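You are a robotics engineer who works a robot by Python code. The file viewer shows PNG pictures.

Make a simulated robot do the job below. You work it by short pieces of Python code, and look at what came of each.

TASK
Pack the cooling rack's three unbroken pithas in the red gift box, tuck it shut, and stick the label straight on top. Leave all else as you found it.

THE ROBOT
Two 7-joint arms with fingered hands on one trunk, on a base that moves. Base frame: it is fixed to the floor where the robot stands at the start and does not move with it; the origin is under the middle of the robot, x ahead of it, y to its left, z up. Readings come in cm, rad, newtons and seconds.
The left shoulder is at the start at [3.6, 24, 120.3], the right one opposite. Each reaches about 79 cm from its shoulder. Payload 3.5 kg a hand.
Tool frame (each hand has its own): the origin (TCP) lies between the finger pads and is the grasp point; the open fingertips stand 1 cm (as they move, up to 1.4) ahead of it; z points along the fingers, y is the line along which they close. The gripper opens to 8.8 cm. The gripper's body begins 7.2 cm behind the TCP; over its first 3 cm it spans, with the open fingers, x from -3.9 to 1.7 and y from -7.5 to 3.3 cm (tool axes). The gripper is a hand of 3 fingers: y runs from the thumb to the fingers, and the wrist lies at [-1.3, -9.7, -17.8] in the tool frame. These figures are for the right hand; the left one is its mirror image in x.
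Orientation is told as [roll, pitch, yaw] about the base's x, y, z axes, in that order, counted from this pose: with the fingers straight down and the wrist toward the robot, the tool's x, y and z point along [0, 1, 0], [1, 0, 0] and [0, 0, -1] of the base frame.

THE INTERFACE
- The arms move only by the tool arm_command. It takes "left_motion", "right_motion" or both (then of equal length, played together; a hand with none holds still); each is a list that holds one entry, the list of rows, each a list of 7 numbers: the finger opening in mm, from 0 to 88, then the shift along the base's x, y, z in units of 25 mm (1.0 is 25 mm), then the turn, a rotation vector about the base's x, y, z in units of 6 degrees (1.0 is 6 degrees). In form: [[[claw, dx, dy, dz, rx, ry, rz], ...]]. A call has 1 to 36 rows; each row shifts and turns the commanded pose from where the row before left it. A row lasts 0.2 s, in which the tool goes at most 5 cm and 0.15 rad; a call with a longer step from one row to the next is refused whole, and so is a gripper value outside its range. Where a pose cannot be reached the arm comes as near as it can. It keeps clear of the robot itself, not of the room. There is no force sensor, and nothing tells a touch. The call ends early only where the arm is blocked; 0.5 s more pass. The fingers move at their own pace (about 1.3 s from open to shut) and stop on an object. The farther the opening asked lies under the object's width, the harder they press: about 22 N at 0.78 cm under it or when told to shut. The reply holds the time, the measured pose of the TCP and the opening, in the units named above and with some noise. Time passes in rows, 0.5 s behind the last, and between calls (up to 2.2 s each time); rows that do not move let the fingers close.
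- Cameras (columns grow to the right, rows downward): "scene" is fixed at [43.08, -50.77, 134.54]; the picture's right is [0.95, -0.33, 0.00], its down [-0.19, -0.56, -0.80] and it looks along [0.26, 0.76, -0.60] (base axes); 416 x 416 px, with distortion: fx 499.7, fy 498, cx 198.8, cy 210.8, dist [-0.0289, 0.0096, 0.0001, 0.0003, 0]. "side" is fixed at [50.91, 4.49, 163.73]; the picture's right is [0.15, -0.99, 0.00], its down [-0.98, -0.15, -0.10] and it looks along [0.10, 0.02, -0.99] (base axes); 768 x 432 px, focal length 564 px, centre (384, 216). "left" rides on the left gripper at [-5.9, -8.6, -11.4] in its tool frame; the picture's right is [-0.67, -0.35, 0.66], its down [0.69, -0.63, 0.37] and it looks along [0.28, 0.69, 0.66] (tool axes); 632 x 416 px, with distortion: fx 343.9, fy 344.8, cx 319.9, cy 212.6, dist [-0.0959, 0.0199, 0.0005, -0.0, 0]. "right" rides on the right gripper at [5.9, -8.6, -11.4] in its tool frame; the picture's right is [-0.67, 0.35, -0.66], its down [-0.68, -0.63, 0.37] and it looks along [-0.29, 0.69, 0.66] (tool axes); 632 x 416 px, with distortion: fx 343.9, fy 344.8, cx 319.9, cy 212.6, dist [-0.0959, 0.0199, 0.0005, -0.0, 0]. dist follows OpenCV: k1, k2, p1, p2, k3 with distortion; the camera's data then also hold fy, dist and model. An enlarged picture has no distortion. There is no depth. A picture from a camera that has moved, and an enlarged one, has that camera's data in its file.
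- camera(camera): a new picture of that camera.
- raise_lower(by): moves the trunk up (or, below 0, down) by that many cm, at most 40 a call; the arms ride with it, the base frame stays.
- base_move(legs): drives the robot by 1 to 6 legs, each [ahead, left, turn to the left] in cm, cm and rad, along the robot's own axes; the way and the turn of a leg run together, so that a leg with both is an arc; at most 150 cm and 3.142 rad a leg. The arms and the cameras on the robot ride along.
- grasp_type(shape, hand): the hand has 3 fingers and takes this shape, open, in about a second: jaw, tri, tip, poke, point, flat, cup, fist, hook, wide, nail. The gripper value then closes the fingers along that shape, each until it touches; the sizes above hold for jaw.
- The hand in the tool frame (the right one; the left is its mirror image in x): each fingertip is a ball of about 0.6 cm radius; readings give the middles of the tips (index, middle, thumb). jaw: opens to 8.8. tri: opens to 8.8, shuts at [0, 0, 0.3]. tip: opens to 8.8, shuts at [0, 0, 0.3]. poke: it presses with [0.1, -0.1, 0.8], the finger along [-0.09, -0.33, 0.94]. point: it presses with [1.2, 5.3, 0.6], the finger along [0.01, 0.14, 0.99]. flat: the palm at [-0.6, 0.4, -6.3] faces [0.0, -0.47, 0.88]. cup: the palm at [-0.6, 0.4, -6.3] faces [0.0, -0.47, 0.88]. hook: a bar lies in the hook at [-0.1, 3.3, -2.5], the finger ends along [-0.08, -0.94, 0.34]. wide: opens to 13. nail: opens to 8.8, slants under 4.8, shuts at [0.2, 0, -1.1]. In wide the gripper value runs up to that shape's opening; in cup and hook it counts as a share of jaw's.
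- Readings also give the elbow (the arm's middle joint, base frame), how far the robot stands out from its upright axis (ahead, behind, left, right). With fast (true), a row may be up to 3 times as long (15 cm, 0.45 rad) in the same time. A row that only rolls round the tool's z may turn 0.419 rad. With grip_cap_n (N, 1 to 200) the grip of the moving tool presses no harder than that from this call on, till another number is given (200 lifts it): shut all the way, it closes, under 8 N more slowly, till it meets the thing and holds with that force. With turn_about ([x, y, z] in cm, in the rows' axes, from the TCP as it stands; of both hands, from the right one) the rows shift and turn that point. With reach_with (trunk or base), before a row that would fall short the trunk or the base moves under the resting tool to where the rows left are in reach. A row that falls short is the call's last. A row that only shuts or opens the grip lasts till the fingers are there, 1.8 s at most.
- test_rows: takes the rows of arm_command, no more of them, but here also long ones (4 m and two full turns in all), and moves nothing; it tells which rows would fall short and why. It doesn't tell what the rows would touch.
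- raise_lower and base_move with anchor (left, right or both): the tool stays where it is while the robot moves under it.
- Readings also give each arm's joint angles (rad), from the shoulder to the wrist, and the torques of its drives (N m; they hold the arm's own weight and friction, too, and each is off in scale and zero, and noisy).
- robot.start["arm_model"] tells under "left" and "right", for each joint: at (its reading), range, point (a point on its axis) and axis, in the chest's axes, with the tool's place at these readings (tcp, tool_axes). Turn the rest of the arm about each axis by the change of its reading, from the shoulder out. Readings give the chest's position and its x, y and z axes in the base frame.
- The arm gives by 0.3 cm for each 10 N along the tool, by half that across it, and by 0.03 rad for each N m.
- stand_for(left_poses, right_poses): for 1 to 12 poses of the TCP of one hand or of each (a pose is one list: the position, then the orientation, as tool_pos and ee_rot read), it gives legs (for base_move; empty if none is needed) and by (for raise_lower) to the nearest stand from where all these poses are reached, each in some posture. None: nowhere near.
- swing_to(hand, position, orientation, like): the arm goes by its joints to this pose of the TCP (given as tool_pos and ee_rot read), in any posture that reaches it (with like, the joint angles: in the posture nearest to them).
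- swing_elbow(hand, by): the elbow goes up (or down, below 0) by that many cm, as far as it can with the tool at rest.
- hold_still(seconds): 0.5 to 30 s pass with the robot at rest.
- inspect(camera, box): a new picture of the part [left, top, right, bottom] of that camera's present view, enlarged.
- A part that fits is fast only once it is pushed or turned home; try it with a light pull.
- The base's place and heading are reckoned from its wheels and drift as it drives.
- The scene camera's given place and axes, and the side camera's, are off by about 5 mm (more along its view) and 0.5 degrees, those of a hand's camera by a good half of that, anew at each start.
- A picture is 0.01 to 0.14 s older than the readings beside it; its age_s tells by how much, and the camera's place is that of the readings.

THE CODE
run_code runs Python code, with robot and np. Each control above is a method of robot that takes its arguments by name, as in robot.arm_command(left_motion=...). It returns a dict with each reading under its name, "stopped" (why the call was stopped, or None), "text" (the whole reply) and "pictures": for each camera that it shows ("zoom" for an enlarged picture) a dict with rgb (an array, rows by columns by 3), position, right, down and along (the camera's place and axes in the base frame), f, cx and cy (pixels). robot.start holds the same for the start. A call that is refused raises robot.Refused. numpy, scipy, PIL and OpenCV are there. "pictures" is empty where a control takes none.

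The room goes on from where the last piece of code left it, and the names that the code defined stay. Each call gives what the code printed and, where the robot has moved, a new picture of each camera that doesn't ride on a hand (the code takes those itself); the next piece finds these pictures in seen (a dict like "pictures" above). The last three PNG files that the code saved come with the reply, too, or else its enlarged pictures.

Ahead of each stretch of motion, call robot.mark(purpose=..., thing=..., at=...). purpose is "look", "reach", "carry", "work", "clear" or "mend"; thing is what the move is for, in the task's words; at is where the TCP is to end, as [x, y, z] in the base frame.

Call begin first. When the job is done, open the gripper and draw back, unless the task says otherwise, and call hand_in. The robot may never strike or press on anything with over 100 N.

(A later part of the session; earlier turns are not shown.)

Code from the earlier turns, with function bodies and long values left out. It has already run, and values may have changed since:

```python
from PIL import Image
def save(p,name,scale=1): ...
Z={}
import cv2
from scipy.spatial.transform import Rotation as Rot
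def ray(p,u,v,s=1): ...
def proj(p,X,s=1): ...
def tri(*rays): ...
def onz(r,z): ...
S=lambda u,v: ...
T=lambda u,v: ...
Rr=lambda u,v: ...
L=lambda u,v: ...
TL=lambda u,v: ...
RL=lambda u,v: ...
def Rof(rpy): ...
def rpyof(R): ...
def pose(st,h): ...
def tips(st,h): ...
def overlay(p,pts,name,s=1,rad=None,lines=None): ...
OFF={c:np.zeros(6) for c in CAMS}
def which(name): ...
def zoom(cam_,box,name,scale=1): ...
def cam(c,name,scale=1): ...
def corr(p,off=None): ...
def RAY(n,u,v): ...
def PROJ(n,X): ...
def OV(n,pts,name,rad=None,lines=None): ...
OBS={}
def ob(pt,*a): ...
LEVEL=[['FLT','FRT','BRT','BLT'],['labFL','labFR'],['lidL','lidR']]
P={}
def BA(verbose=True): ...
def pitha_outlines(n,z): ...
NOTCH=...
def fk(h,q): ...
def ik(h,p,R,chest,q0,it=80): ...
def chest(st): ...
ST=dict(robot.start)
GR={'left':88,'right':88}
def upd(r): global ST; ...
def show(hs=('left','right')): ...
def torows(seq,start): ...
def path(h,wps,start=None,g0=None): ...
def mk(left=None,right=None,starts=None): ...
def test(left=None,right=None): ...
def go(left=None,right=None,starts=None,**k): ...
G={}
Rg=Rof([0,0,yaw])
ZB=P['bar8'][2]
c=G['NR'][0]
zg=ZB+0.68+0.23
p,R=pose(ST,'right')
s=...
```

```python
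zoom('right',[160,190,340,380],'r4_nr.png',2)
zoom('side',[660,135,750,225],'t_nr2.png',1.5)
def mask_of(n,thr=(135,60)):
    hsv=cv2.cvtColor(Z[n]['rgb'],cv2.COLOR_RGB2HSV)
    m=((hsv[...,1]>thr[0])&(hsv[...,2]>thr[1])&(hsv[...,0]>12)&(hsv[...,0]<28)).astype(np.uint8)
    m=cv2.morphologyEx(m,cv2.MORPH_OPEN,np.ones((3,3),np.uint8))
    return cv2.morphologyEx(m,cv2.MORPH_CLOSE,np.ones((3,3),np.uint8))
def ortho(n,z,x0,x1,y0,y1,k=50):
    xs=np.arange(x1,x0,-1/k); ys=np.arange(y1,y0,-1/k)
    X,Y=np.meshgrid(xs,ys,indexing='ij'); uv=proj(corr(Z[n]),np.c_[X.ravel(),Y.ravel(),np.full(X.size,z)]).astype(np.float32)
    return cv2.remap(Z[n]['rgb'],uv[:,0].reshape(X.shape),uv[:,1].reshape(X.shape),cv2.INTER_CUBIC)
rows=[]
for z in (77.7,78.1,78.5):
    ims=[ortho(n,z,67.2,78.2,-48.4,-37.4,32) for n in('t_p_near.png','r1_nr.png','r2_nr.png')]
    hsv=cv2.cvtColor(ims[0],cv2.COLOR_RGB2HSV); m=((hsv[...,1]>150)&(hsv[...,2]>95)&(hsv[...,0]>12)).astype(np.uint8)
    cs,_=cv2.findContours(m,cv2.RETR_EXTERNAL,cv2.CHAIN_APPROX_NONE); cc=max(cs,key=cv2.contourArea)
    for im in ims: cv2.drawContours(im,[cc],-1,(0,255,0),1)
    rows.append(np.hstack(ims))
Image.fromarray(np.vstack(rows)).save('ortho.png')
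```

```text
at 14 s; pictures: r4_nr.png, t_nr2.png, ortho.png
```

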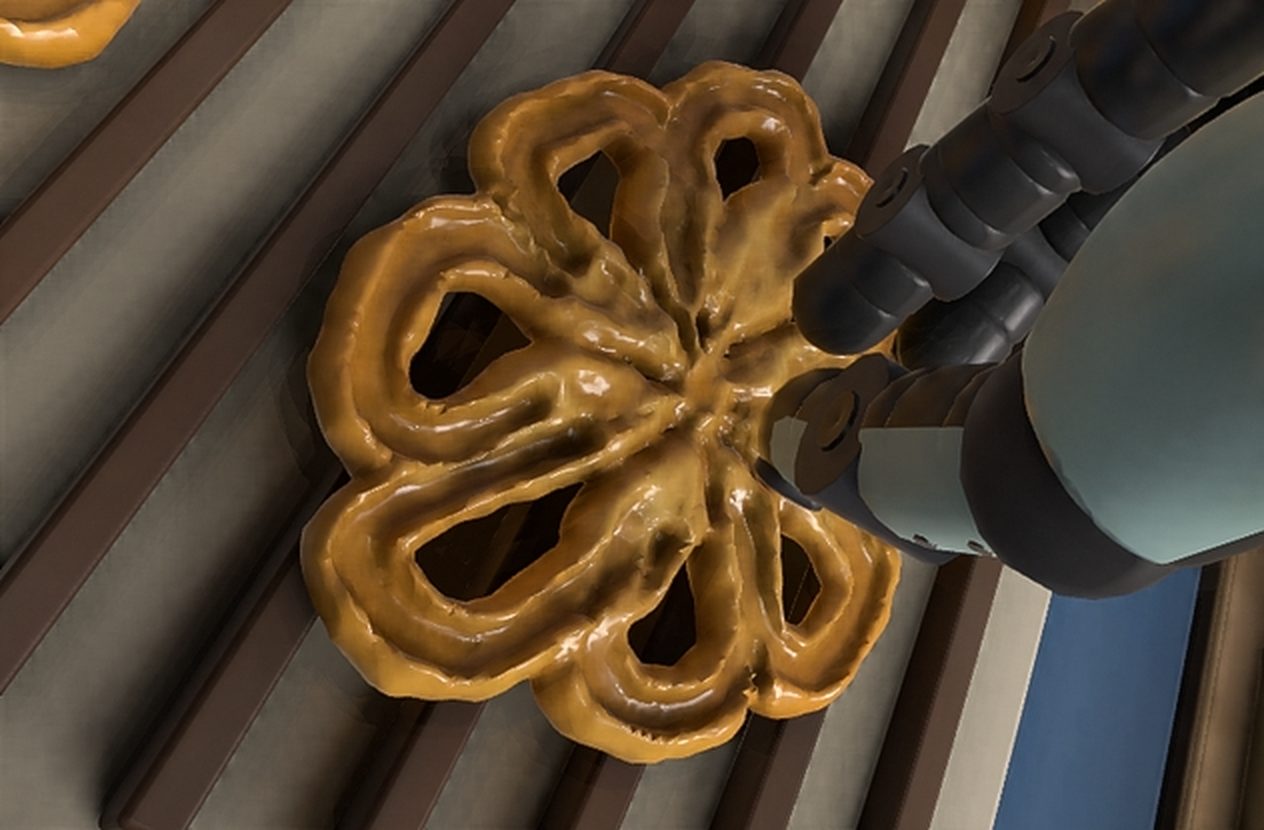

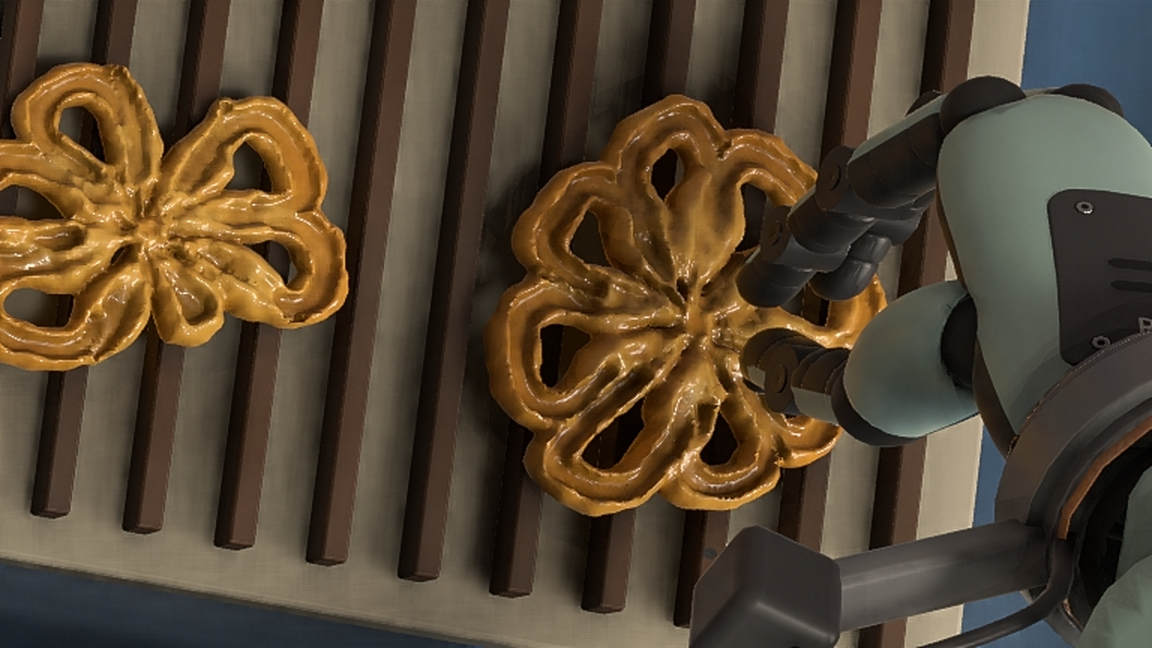

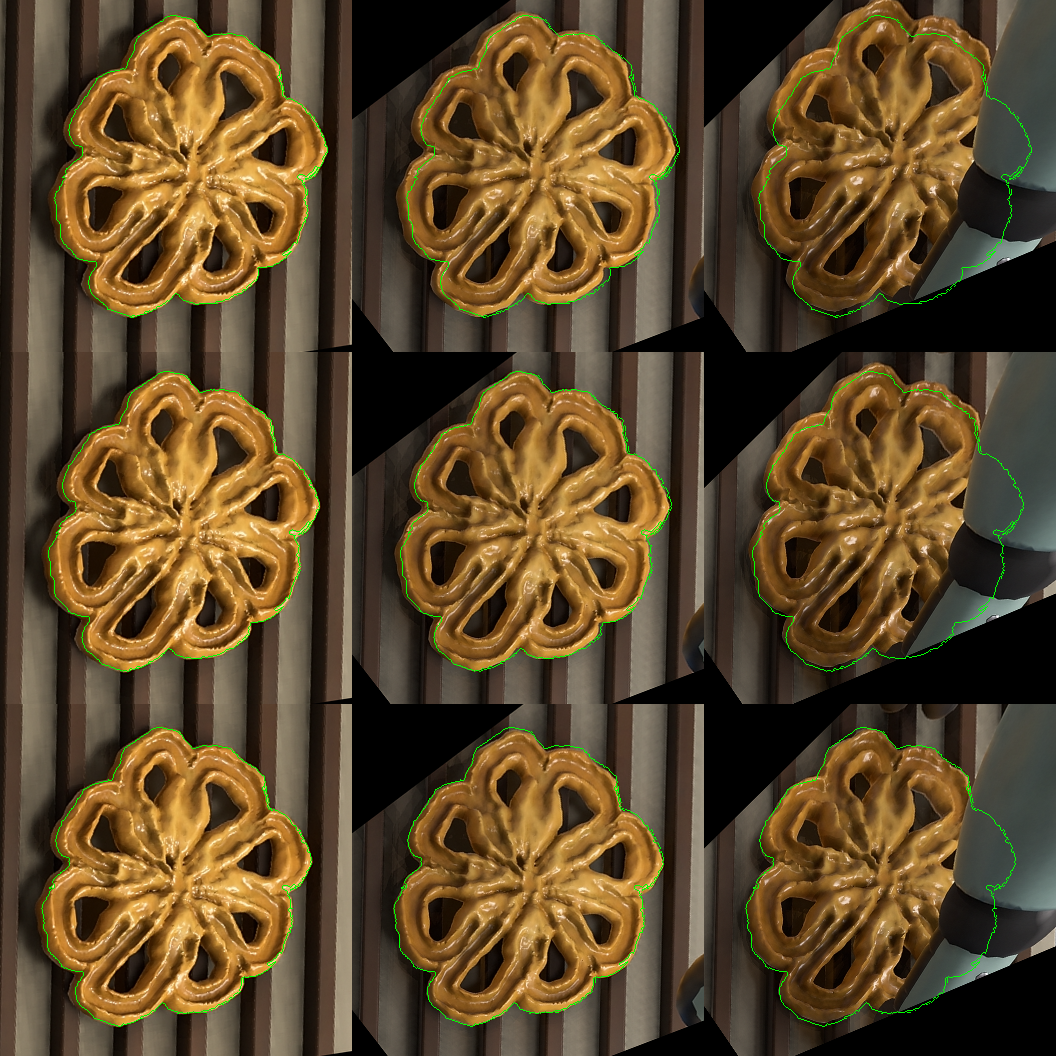

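```python
for k,a,b in [(6,(150,228),(252,270)),(7,(489,402),(582,434)),(8,(784,545),(862,574)),(9,(1040,680),(1110,703))]:
    A,B=onz(RAY('r2_bars.png',*a),ZB),onz(RAY('r2_bars.png',*b),ZB); print(k,A,B,np.linalg.norm(A-B))
A=onz(RAY('r2_bars.png',784,545),ZB)
o,d=RAY('r2_bars.png',752,545); t=((A-o)[:2]@d[:2])/(d[:2]@d[:2]); print('bar foot',o+t*d)
n8=(onz(RAY('r2_bars.png',784,545),ZB)+onz(RAY('r2_bars.png',862,574),ZB))/2
f6=P['bar6']+[0,0.3,0]; f12=P['bar12']+[0,0.3,0]; pitchv=(f12-f6)/6; f8=f6+2*pitchv
bdir=(f8-n8); bdir[2]=0; bdir/=np.linalg.norm(bdir); bn=np.array([-bdir[1],bdir[0],0]); print(bdir,pitchv)
def bar_off(X):
    s=(np.array(X)-n8)@bn; return (s+1.0)%2.0-1.0   # signed distance to nearest bar centre
def outline(n,z,cx,cy,thr=(135,60),k=40):
    im=ortho(n,z,cx-6,cx+6,cy-6,cy+6,k); hsv=cv2.cvtColor(im,cv2.COLOR_RGB2HSV)
    m=((hsv[...,1]>thr[0])&(hsv[...,2]>thr[1])&(hsv[...,0]>12)&(hsv[...,0]<28)).astype(np.uint8)
    m=cv2.morphologyEx(m,cv2.MORPH_OPEN,np.ones((5,5),np.uint8))
    cs,_=cv2.findContours(m,cv2.RETR_EXTERNAL,cv2.CHAIN_APPROX_NONE); cc=max(cs,key=cv2.contourArea)[:,0]
    return np.c_[cx+6-cc[:,1]/k,cy+6-cc[:,0]/k],im
o0,im0=outline('t_p_near.png',78.35,72.7,-42.8,(150,70))
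# present pose of the pitha from matching points
m0=[(1160,497),(1208,266),(1065,290),(1268,668),(945,632),(1108,712)]; m1=[(697,322),(722,150),(618,176),(780,447),(535,432),(660,492)]
A=np.array([onz(RAY('t_p_near.png',*a),78.4)[:2] for a in m0]); B=np.array([onz(RAY('t_nr2.png',*a),78.4)[:2] for a in m1])
U,_,Vt=np.linalg.svd((B-B.mean(0)).T@(A-A.mean(0))); R2=U@Vt; print('turned',np.degrees(np.arctan2(R2[1,0],R2[0,0])),B.mean(0)-A.mean(0))
OUT={'NR':(o0-A.mean(0))@R2.T+B.mean(0)}
OUT['FL']=outline('t_p_far.png',78.35,87.4,-31,(150,70))[0]; OUT['FR']=outline('t_p_far.png',78.35,87,-43.7,(150,70))[0]
def contacts(o,c,yaw):
    ey=np.array([np.cos(yaw),np.sin(yaw)]); ex=np.array([-ey[1],ey[0]]); q=(o-c)@np.array([ex,ey]).T; res=[]
    for x,sg in((0.52,1),(-0.91,1),(0,-1)):
        m=np.abs(q[:,0]-x)<0.6; yy=sg*q[m,1]+np.sqrt(0.36-(q[m,0]-x)**2); i=yy.argmax()
        res.append((x,sg*yy[i],np.degrees(np.arcsin((q[m,0][i]-x)/0.6))))
    return res,ex,ey
def cands(k):
    o=OUT[k]; M=cv2.moments(o.astype(np.float32)); cen=np.array([M['m10'],M['m01']])/M['m00']; out=[]
    for yaw in np.radians(np.arange(-35,36,1.0)):
        for off in np.arange(-0.7,0.71,0.05):
            c=cen+(off+0.1)*np.array([-np.sin(yaw),np.cos(yaw)])
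            r,ex,ey=contacts(o,c,yaw); hs=[]
            for x,y,_ in r:
                h=0
                for dy in(0,0.3,0.6):
                    X=c+x*ex+(y+np.sign(y)*dy)*ey; e=max(abs(bar_off([*X,0]))-0.29,0)
                    h=max(h,np.sqrt(max(0.36-e*e,0)))
                hs.append(h)
            out.append((max(hs),np.degrees(yaw),off,np.array(hs),c,np.array(r)))
    out.sort(key=lambda a:a[0]); return cen,out
for k in OUT:
    cen,out=cands(k); print(k,cen)
    seen_=[]
    for a in out:
        if any(abs(a[1]-b[1])<4 and abs(a[2]-b[2])<0.4 for b in seen_): continue
        seen_.append(a); print('  yaw %.0f off %.2f'%(a[1],a[2]),a[3],a[4],'y',a[5][:,1],'ang',a[5][:,2].round())
        if len(seen_)>5: break
```

```text
6 [ 66.85 -35.77  77.63] [ 66.88 -36.3   77.63] 0.539221154947344
7 [ 66.79 -37.77  77.63] [ 66.85 -38.33  77.63] 0.556570787818687
8 [ 66.77 -39.76  77.63] [ 66.81 -40.31  77.63] 0.5486288699211841
9 [ 66.69 -41.77  77.63] [ 66.74 -42.33  77.63] 0.5570343376345578
bar foot [ 66.79 -39.75  76.99]
[ 1.   -0.02  0.  ] [-0.04 -2.01  0.  ]
turned 2.304184518132727 [0.19 0.23]
NR [ 72.92 -42.53]
  yaw 6 off -0.20 [0.44 0.46 0.17] [ 72.93 -42.63] y [ 5.37  5.09 -4.76] ang [-15.  43.  -5.]
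  yaw -4 off 0.70 [0.48 0.38 0.45] [ 72.98 -41.73] y [ 5.22  5.19 -5.2 ] ang [-22.  33.  15.]
  yaw -15 off -0.25 [0.49 0.51 0.38] [ 72.88 -42.67] y [ 4.98  4.96 -5.28] ang [-17.  23.  20.]
  yaw -26 off 0.70 [0.55 0.51 0.5 ] [ 73.27 -41.81] y [ 4.81  5.06 -5.4 ] ang [-29.  14. -15.]
  yaw 2 off 0.00 [0.55 0.05 0.55] [ 72.92 -42.43] y [ 5.39  4.95 -4.62] ang [-14.  64. -21.]
  yaw -19 off -0.05 [0.58 0.42 0.57] [ 72.94 -42.48] y [ 4.99  4.96 -5.44] ang [-28.  12.   7.]
FL [ 87.4  -31.02]
  yaw 4 off 0.25 [0.45 0.48 0.47] [ 87.38 -30.67] y [ 4.77  5.25 -4.57] ang [  6. -24.  10.]
  yaw -7 off -0.70 [0.45 0.49 0.46] [ 87.33 -31.62] y [ 5.42  5.12 -4.54] ang [-1. 38.  9.]
  yaw -15 off 0.05 [0.51 0.5  0.44] [ 87.44 -30.88] y [ 5.38  5.29 -4.81] ang [-8. 27. -6.]
  yaw 8 off -0.10 [0.47 0.52 0.52] [ 87.4  -31.02] y [ 4.82  5.19 -4.56] ang [ 12. -22. -29.]
  yaw -18 off 0.45 [0.44 0.56 0.55] [ 87.57 -30.5 ] y [ 5.3   5.37 -4.73] ang [-19.  12. -10.]
  yaw 15 off -0.70 [0.48 0.56 0.55] [ 87.56 -31.6 ] y [ 4.84  5.04 -4.91] ang [ 20. -17.  -1.]
FR [ 86.81 -43.73]
  yaw -4 off -0.30 [0.43 0.47 0.4 ] [ 86.79 -43.93] y [ 4.97  4.58 -5.08] ang [27. 25.  4.]
  yaw 7 off 0.70 [0.48 0.49 0.46] [ 86.71 -42.94] y [ 4.78  5.09 -5.02] ang [-39.   2.  -7.]
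  yaw -15 off 0.65 [0.51 0.5  0.51] [ 87.   -43.01] y [ 4.82  4.72 -4.97] ang [16.  8. 15.]
  yaw 15 off -0.05 [0.52 0.51 0.52] [ 86.79 -43.69] y [ 4.96  5.02 -4.72] ang [-30.  14.  31.]
  yaw -8 off -0.05 [0.53 0.4  0.51] [ 86.81 -43.69] y [ 4.91  4.62 -5.  ] ang [-25.  28. -18.]
  yaw 20 off -0.50 [0.52 0.53 0.53] [ 86.94 -44.11] y [ 5.    4.92 -4.22] ang [-23.  21. -19.]
at 14 s; pictures: none, as the robot has not moved
```

```python
robot.mark(purpose='mend',thing='near right pitha',at=[73.15,-42.6,78.2])
upd(robot.camera(camera='right')); show(['right'])
Rg=Rof([0,-0.012,np.radians(6)]); c=np.array([73.15,-42.6])
p,R=pose(ST,'right')
s=path('right',[([c[0],c[1],81],Rg,104,3)],g0=104)+[(np.r_[c,81],Rg,104)]*3
s+=path('right',[(np.r_[c,78.25],Rg,104,3)],start=(np.r_[c,81],Rg),g0=104)
go(right=s,grip_cap_n=4); T_=tips(ST,'right'); print(T_,[round(bar_off(x),2) for x in T_])
cam('right','r5.png',2)
```

```text
right [72.87, -42.74, 81.61] [0.003, 0.001, -0.114] w 6.41 q [ 0.26  0.5   0.2   1.56  0.86 -1.39  0.4 ] elb [34.65, -38.61, 94.95] tips [[0.48, 3.46, 0.3], [-0.9, 4.42, 0.39], [0.01, -3.75, 0.2]]
t 11.4 stopped None chest [22.42, -0.12, 120.45] [0.9965, -0.005, -0.083] base [22.77, -0.03, -0.009]
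right err [-0.16 -0.33 -0.17] [ 0.34  0.09 -0.32]
right [72.99, -42.93, 78.08] [0.006, -0.011, 0.099] w 10.4 q [ 0.27  0.53  0.17  1.4   1.01 -1.23  0.04] elb [34.98, -39.24, 95.46] tips [[0.48, 5.82, -0.32], [-1.01, 5.78, -0.13], [-0.02, -5.84, -0.28]]
t 16.0 stopped None chest [22.41, -0.1, 120.47] [0.9966, -0.005, -0.0828] base [22.77, -0.03, -0.009]
[[ 78.73 -41.88  78.47]
 [ 78.84 -43.36  78.27]
 [ 67.18 -43.53  78.3 ]] [np.float64(0.38), np.float64(0.9), np.float64(0.52)]
at 16 s; pictures: scene, side, r5.png
```

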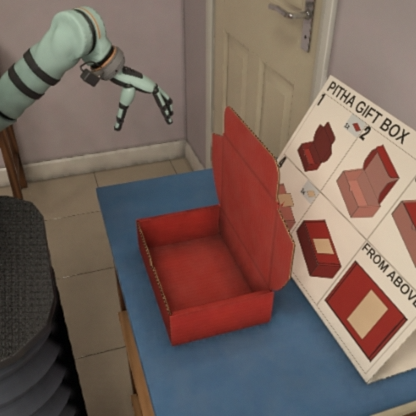

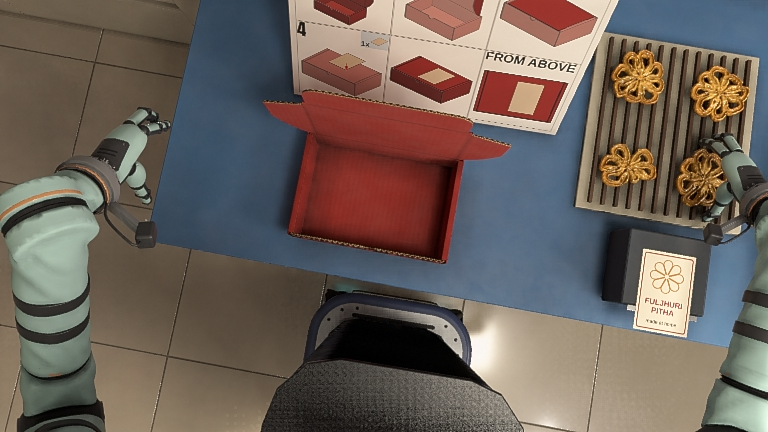

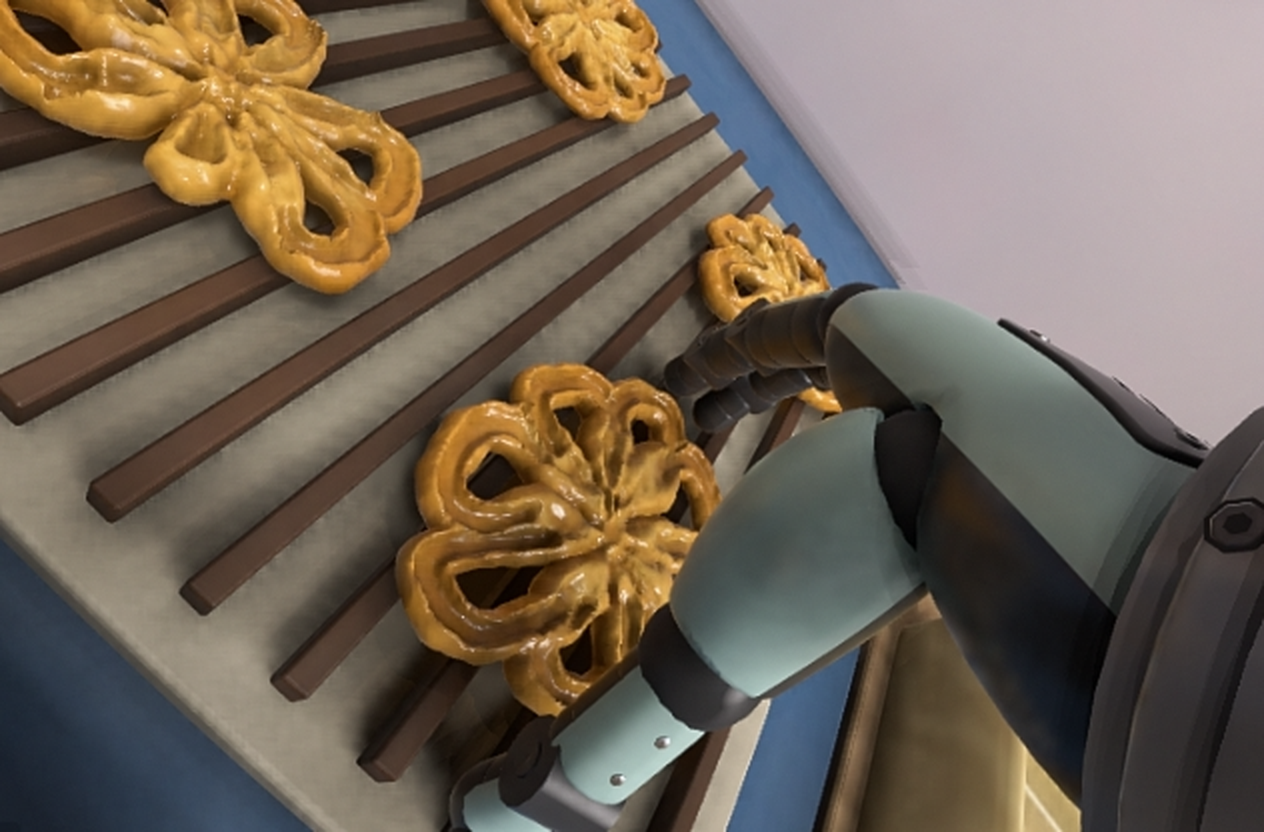

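```python
tgt=np.array([73.1,-42.65,78.15])
s=[(tgt,Rg,101),(tgt,Rg,0),(tgt,Rg,0),(tgt,Rg,0)]
go(right=s,grip_cap_n=4); T_=tips(ST,'right'); print(T_,[round(bar_off(x),2) for x in T_])
cam('right','r6.png',2)
```

```text
right err [0.   0.26 0.19] [-0.08  0.16  0.19]
right [73.1, -42.39, 78.34] [-0.001, -0.009, 0.108] w 8.45 q [ 0.27  0.53  0.16  1.41  1.   -1.24  0.05] elb [35.14, -39.3, 95.49] tips [[0.49, 5.1, 0.2], [-0.87, 4.04, 0.32], [0.01, -5.06, 0.12]]
t 18.1 stopped None chest [22.41, -0.09, 120.47] [0.9966, -0.005, -0.0828] base [22.77, -0.03, -0.009]
[[ 78.12 -41.35  78.19]
 [ 77.21 -42.82  78.06]
 [ 68.07 -42.93  78.17]] [np.float64(0.89), np.float64(-0.59), np.float64(-0.86)]
at 18 s; pictures: scene, side, r6.png
```

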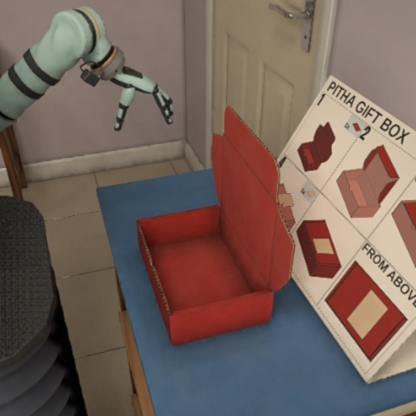

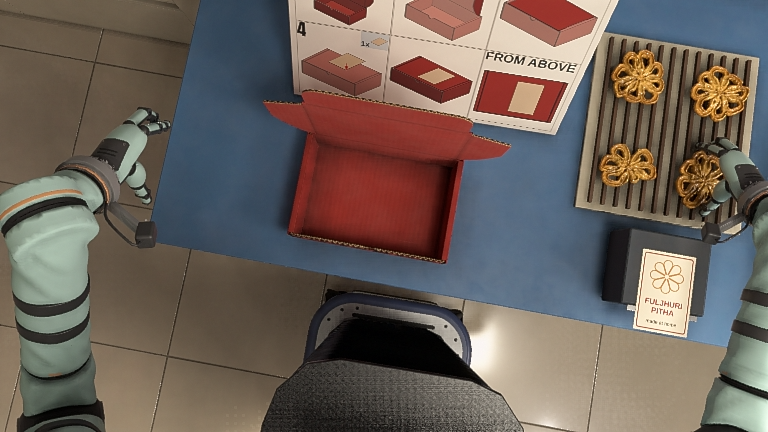

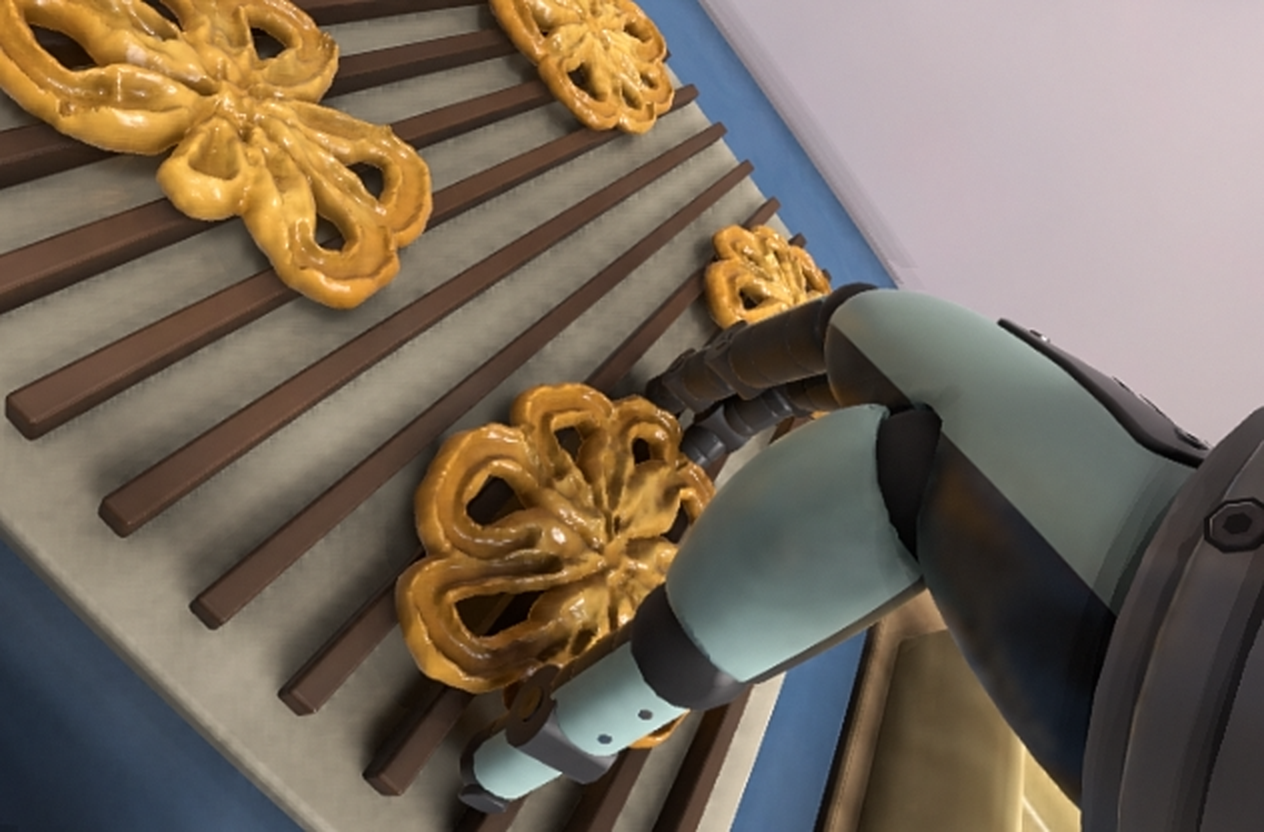

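```python
CMD={'right':(np.array([73.19,-42.49,78.27]),Rof([0,-0.011,0.105])),'left':pose(ST,'left')}
_path=path
def path(h,wps,start=None,g0=None): return _path(h,wps,start or CMD[h],g0)
def mk(left=None,right=None,starts=None):
    kw={}; n=max(len(s) for s in (left,right) if s)
    for h,s in(('left',left),('right',right)):
        if s: s=s+[s[-1]]*(n-len(s)); kw[h+'_motion']=[torows(s,CMD[h])]
    return kw
def go(left=None,right=None,**k):
    r=upd(robot.arm_command(**mk(left,right),**k))
    for h,s in(('left',left),('right',right)):
        if s:
            GR[h]=s[-1][2]; CMD[h]=(np.array(s[-1][0],float),s[-1][1]); e=np.array(ST[h+'_tool_pos'])-s[-1][0]
            print(h,'err',e,np.degrees(Rot.from_matrix(Rof(ST[h+'_ee_rot'])@s[-1][1].T).as_rotvec()))
            if r['stopped'] or np.linalg.norm(e)>1: CMD[h]=pose(ST,h); print('!! CMD reset')
    show([h for h,s in(('left',left),('right',right)) if s])
    if r['stopped'] or 'short' in r['text']: print(r['text'])
    return r
robot.mark(purpose='carry',thing='near right pitha',at=[62.6,11.1,77.2])
p,R=CMD['right']
go(right=path('right',[(p+[0,0,2.2],R,0,4)]))
cam('right','r7.png',2)
```

```text
right err [ 0.21 -0.06 -0.05] [-0.19  0.15  0.17]
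right [73.4, -42.55, 80.42] [-0.003, -0.008, 0.108] w 7.65 q [ 0.28  0.55  0.17  1.46  1.03 -1.31  0.11] elb [35.45, -39.63, 95.9] tips [[0.44, 4.78, 0.16], [-0.95, 4.27, 0.33], [0.02, -4.91, 0.2]]
t 19.3 stopped None chest [22.42, -0.12, 120.47] [0.9965, -0.005, -0.0829] base [22.77, -0.03, -0.009]
at 19 s; pictures: scene, side, r7.png
```

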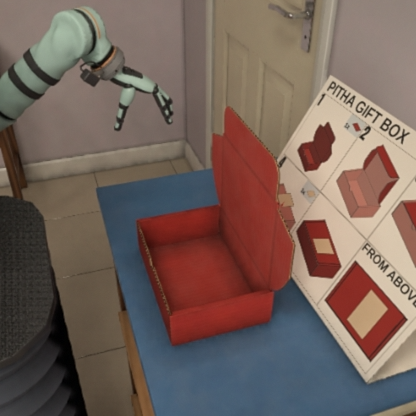

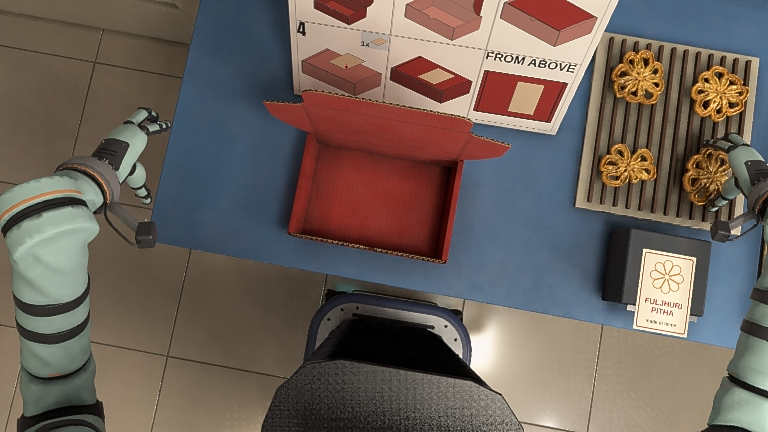

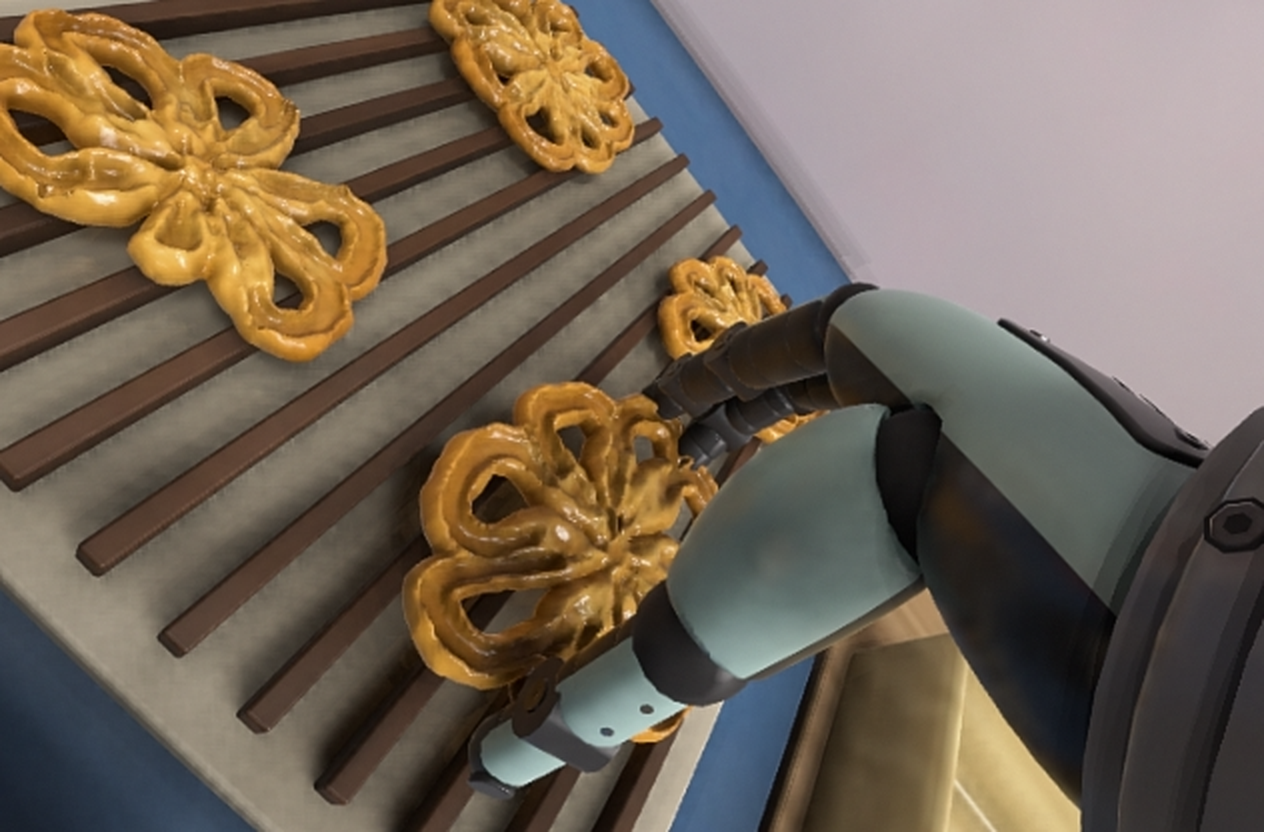

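```python
RP=Rof([0,0,0.28])
s=path('right',[([70.5,-38,88],Rof([0,0,0.12]),0,4),([61.5,-18,90],Rof([0,0,0.18]),0,6),([61.5,6,88.5],Rof([0,0,0.26]),0,7),([62.4,11.1,84.5],RP,0,3),([62.4,11.1,80],None,0,3)])
test(right=s); go(right=s)
cam('right','r8.png',2); zoom('side',[250,110,480,280],'t_b8.png',1.6)
```

```text
right_motion 23 max step 4.3 max turn 0.011
every row is in reach
right fingertips at the last pose, as now bent (base frame): [[66.9, 12.9, 79.8], [66.7, 11.4, 79.7], [57.7, 9.8, 79.8]]
right err [0.   0.1  0.09] [-0.13 -0.16 -0.17]
right [62.4, 11.2, 80.09] [-0.003, -0.002, 0.277] w 7.91 q [ 0.73  0.04 -1.13  1.53  0.53 -1.67  1.6 ] elb [45.72, -20.33, 96.71] tips [[0.44, 4.78, 0.16], [-0.95, 4.07, 0.26], [0.02, -4.91, 0.2]]
t 24.3 stopped None chest [22.47, 0.17, 120.51] [0.9965, -0.0051, -0.083] base [22.77, -0.03, -0.009]
at 24 s; pictures: scene, side, r8.png, t_b8.png
```

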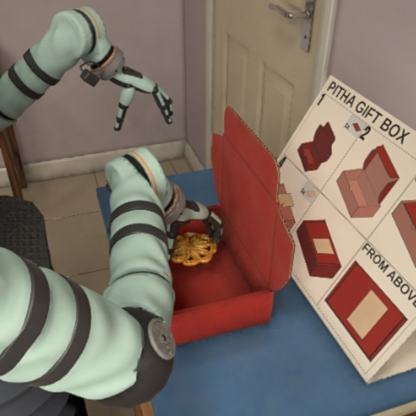

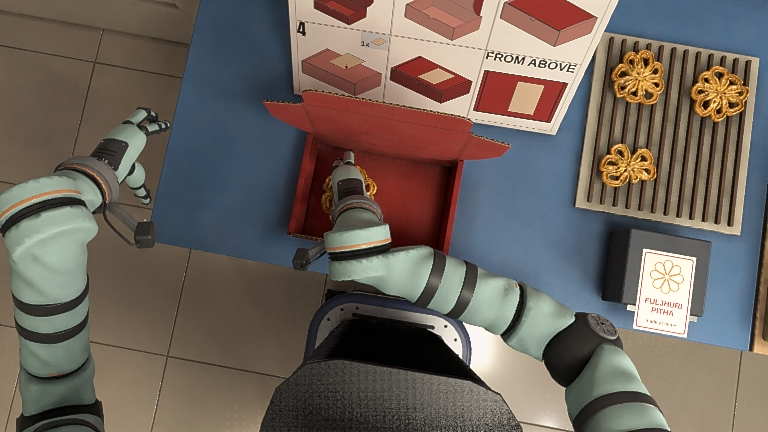

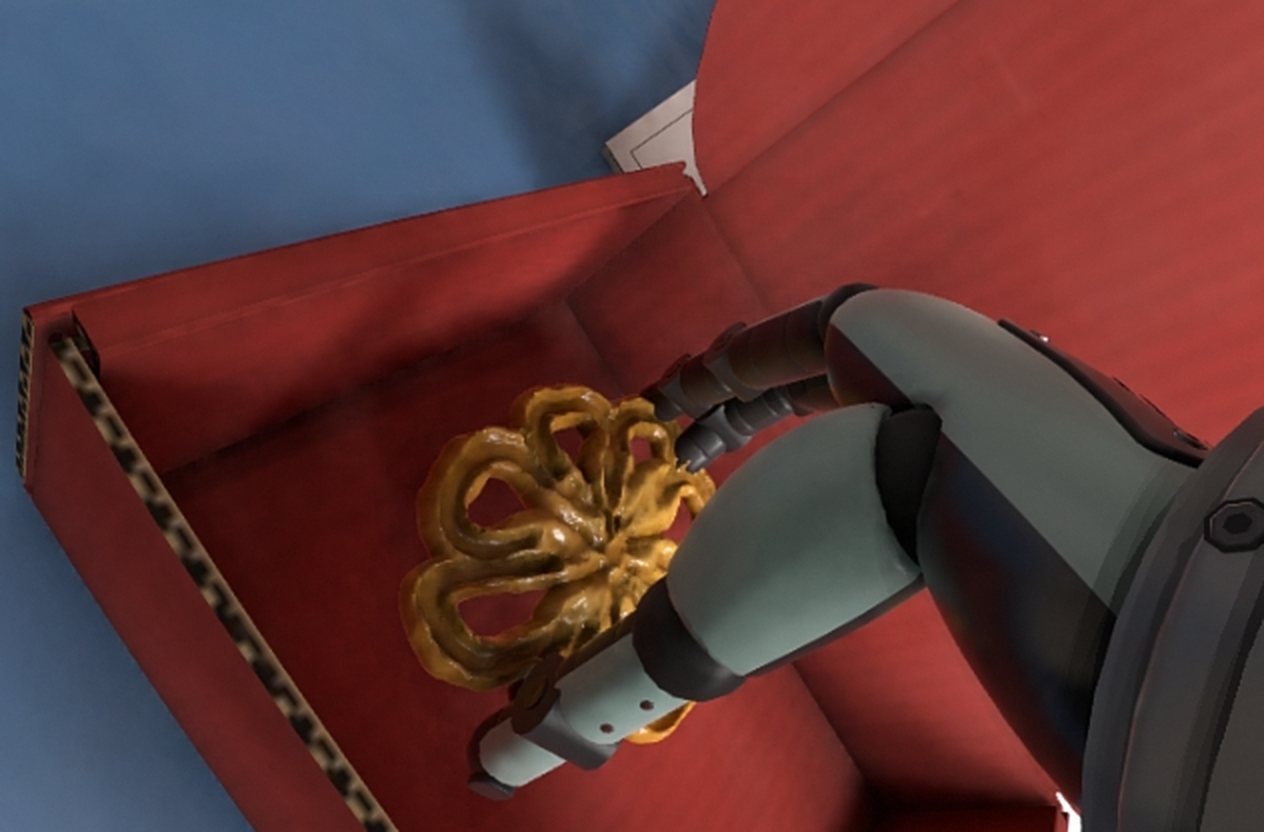

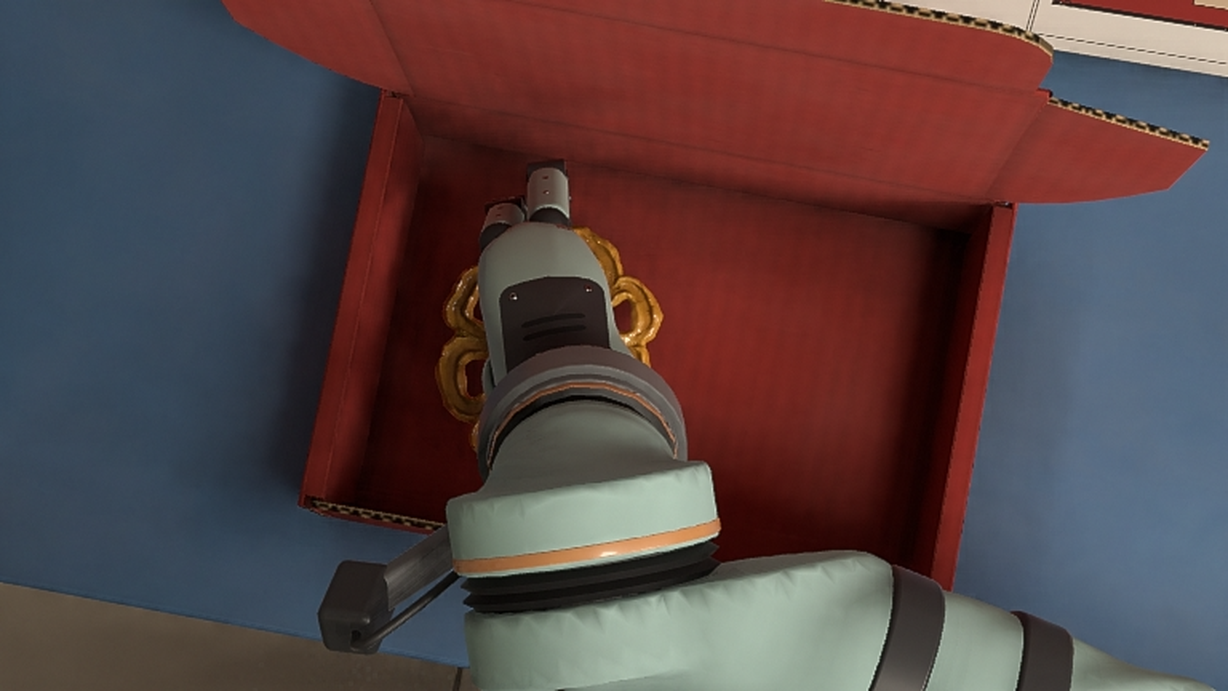

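```python
ob('inBL',('r8.png',565,300)); ob('FLT',('r8.png',22,309)); ob('BLT',('r8.png',683,162))
ob('FLB',('r8.png',18,481),('l0.png',670,210))
LEVEL.append(['FLB','FRB'])
BA(False); print([(k,P[k]) for k in('inBL','FLT','BLT','FRT','BRT','FLB','FRB')])
print('pitha edges',onz(RAY('t_b8.png',436,378),80),onz(RAY('t_b8.png',664,316),80))
ZF=max(P['inBL'][2],P['FRB'][2]+0.28); print(ZF)
assert 76.3<ZF<76.8
zt=ZF+0.85
s=path('right',[([62.5,11.2,zt+0.5],RP,0,3),([62.5,11.2,zt],RP,0,2)])
go(right=s)
robot.mark(purpose='clear',thing='near right pitha',at=[61.5,10,88])
p=CMD['right'][0]
go(right=[(p,RP,96),(p,RP,96)]+path('right',[(p+[-0.1,0,3],RP,96,3)],g0=96))
cam('right','r9.png',2)
```

```text
[('inBL', array([69.59, 17.26, 76.59])), ('FLT', array([54.65, 18.54, 82.64])), ('BLT', array([69.84, 18.14, 82.63])), ('FRT', array([53.92, -4.64, 82.7 ])), ('BRT', array([69.27, -5.02, 82.66])), ('FLB', array([54.74, 18.61, 76.33])), ('FRB', array([53.95, -4.62, 76.33]))]
pitha edges [60.08 14.95 80.  ] [63.65  6.97 80.  ]
76.60509948330048
right err [-0.03  0.04 -0.11] [-0.15 -0.1  -0.17]
right [62.47, 11.24, 77.35] [-0.003, -0.001, 0.277] w 8.23 q [ 0.73  0.04 -1.16  1.44  0.48 -1.56  1.59] elb [45.16, -20.01, 96.63] tips [[0.44, 4.78, 0.16], [-0.95, 4.07, 0.26], [0.02, -4.91, 0.2]]
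t 26.2 stopped None chest [22.48, 0.17, 120.51] [0.9965, -0.0051, -0.0831] base [22.77, -0.03, -0.009]
right err [ 0.04  0.01 -0.04] [-0.13 -0.16 -0.17]
right [62.44, 11.21, 80.42] [-0.003, -0.002, 0.277] w 9.5 q [ 0.74  0.04 -1.12  1.53  0.54 -1.67  1.6 ] elb [45.74, -20.48, 96.84] tips [[0.49, 5.43, 0.0], [-0.97, 5.43, 0.11], [-0.03, -5.51, -0.08]]
t 28.4 stopped None chest [22.47, 0.17, 120.55] [0.9966, -0.0051, -0.0827] base [22.77, -0.03, -0.009]
at 28 s; pictures: scene, side, r9.png
```

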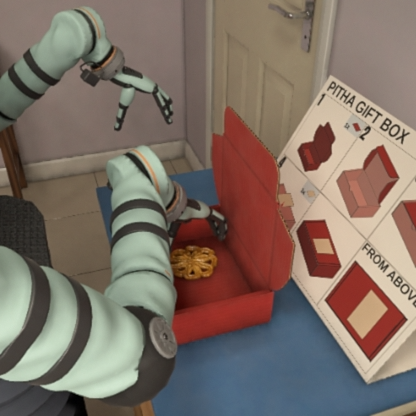

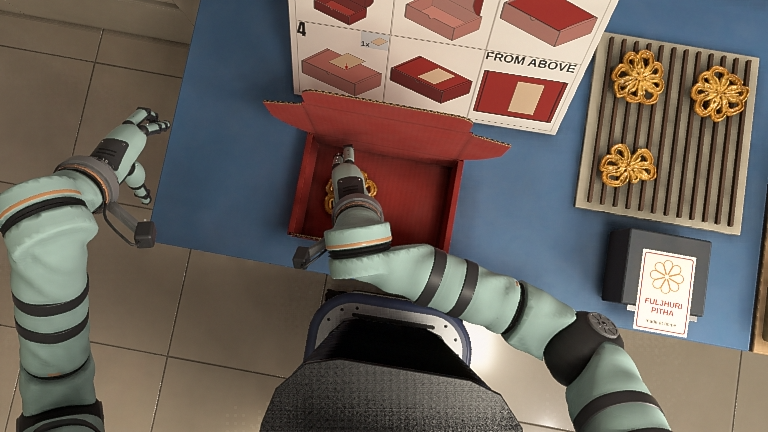

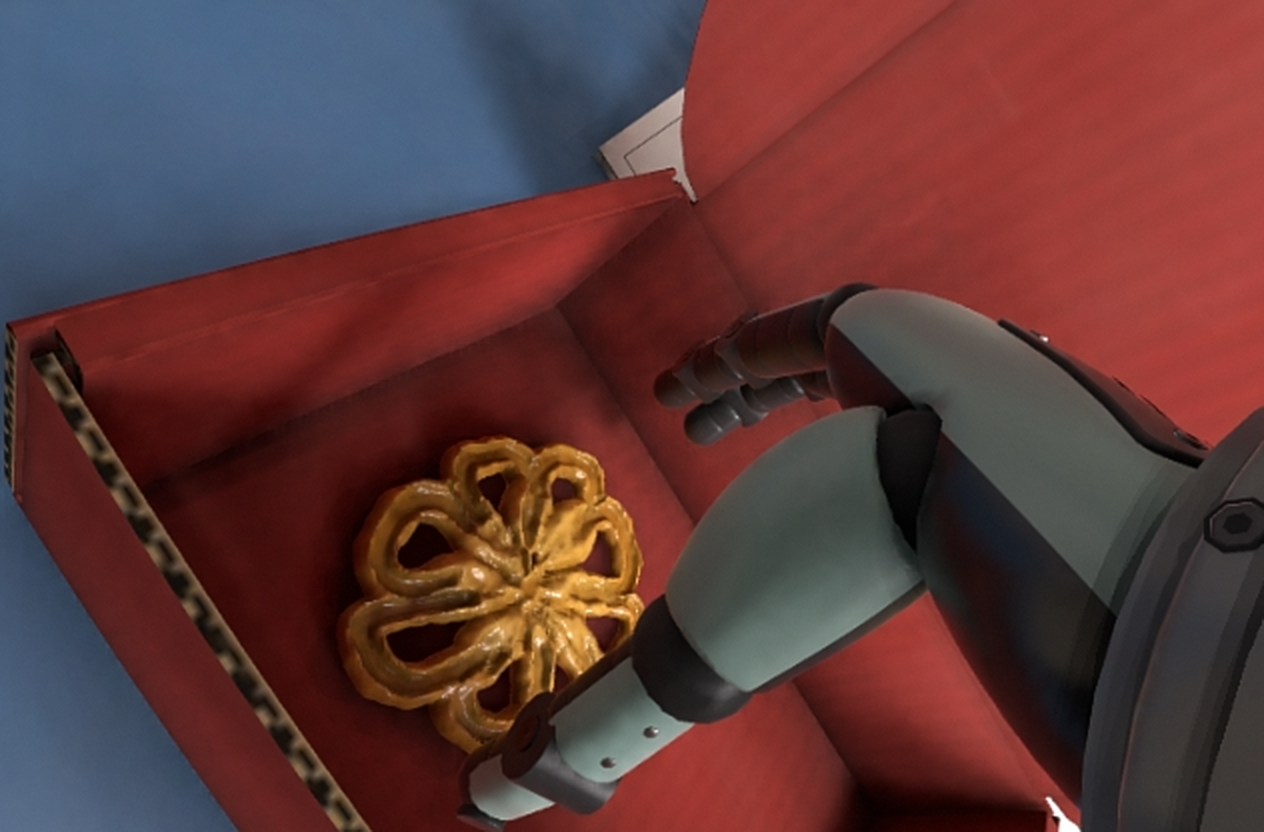

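```python
Rg=Rof([0,-0.012,np.radians(4.5)]); c=np.array([87.58,-30.68])
def toFL(z): return path('right',[([61.3,8.5,87.5],Rof([0,0,0.25]),100,3),([61.5,-14,89.5],Rof([0,0,0.18]),103,6),([74,-30,88.5],Rof([0,0,0.12]),103,6),([c[0]-0.6,c[1],83.5],Rg,103,4),([c[0],c[1],z],Rg,103,3)])
test(right=toFL(78.25))
for dz in (0,-5,-8,-10):
    ch=(chest(ST)[0]+[0,0,dz],chest(ST)[1])
    for p,y in [([87.6,-30.7,78.2],.08),([86.8,-43.9,78.2],-.07)]:
        q,e,pts=ik('right',p,Rof([0,0,y]),ch,ST['right_joint angles']); print(dz,p,q,round(e,2),pts[3])
```

```text
right_motion 22 max step 4.58 max turn 0.012
every row is in reach
right fingertips at the last pose, as now bent (base frame): [[93.0, -29.8, 78.3], [93.1, -31.1, 78.2], [82.1, -31.1, 78.3]]
0 [87.6, -30.7, 78.2] [ 0.97  0.65 -1.01  0.74  1.25 -0.67  0.42] 0.0 [ 51.68 -35.89 106.97]
0 [86.8, -43.9, 78.2] [ 1.02  0.61 -0.85  0.23  1.68 -0.62 -0.21] 0.02 [ 52.85 -34.8  108.12]
-5 [87.6, -30.7, 78.2] [ 0.95  0.74 -0.88  0.95  1.19 -0.86  0.55] 0.0 [ 50.8  -38.51 103.05]
-5 [86.8, -43.9, 78.2] [ 0.94  0.83 -0.84  0.71  1.42 -0.77  0.26] 0.0 [ 49.79 -40.92 104.33]
-8 [87.6, -30.7, 78.2] [ 0.95  0.77 -0.81  1.04  1.19 -0.97  0.6 ] 0.02 [ 50.49 -39.47 100.65]
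-8 [86.8, -43.9, 78.2] [ 0.92  0.88 -0.77  0.82  1.37 -0.87  0.36] 0.01 [ 49.06 -42.29 102.1 ]
-10 [87.6, -30.7, 78.2] [ 0.95  0.79 -0.76  1.09  1.2  -1.04  0.62] 0.01 [ 50.38 -39.92  99.04]
-10 [86.8, -43.9, 78.2] [ 0.92  0.91 -0.72  0.88  1.35 -0.94  0.4 ] 0.0 [ 48.72 -42.91 100.56]
at 28 s; pictures: scene, side
```

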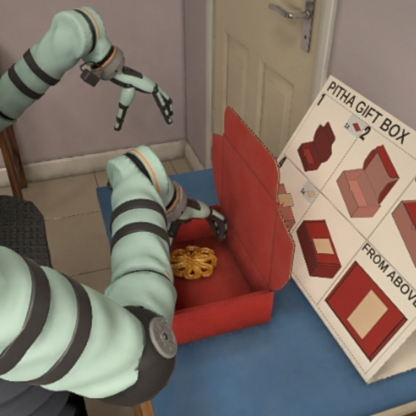

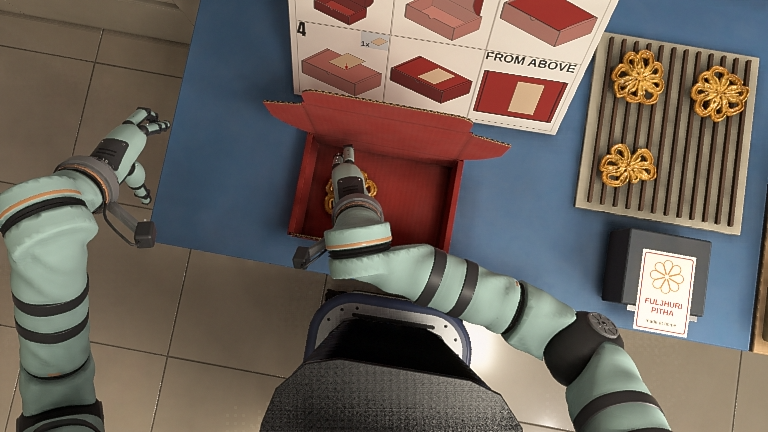

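```python
robot.mark(purpose='reach',thing='far left pitha',at=[87.6,-30.7,78.3])
go(right=toFL(79.0)); T_=tips(ST,'right'); print(T_,[round(bar_off(x),2) for x in T_])
cam('right','r10.png',2)
def check(k,n,name):
    o=OUT[k]; T_=tips(ST,'right')
    lines=[np.c_[o[::4],np.full(len(o[::4]),78.35)]]
    for j in range(-7,5): lines.append([n8-bn*2.005*j+bdir*t for t in np.linspace(5,26.9,12)])
    OV(n,T_,name,0.6,lines)
check('FL','r10.png','r10.png')
```

```text
right err [ 0.26 -0.03  0.12] [-0.05 -0.12  0.25]
right [87.84, -30.71, 79.12] [-0.001, -0.014, 0.083] w 10.31 q [ 0.84  0.55 -0.53  0.82  0.98 -0.86  0.35] elb [49.87, -35.34, 103.89] tips [[0.55, 5.75, -0.17], [-0.94, 5.67, -0.05], [0.03, -5.83, -0.34]]
t 33.9 stopped None chest [22.44, -0.01, 120.57] [0.9965, -0.005, -0.0834] base [22.77, -0.03, -0.009]
[[ 93.52 -29.69  79.37]
 [ 93.57 -31.18  79.25]
 [ 82.02 -31.16  79.38]] [np.float64(0.85), np.float64(-0.64), np.float64(-0.85)]
at 34 s; pictures: scene, side, r10.png
```

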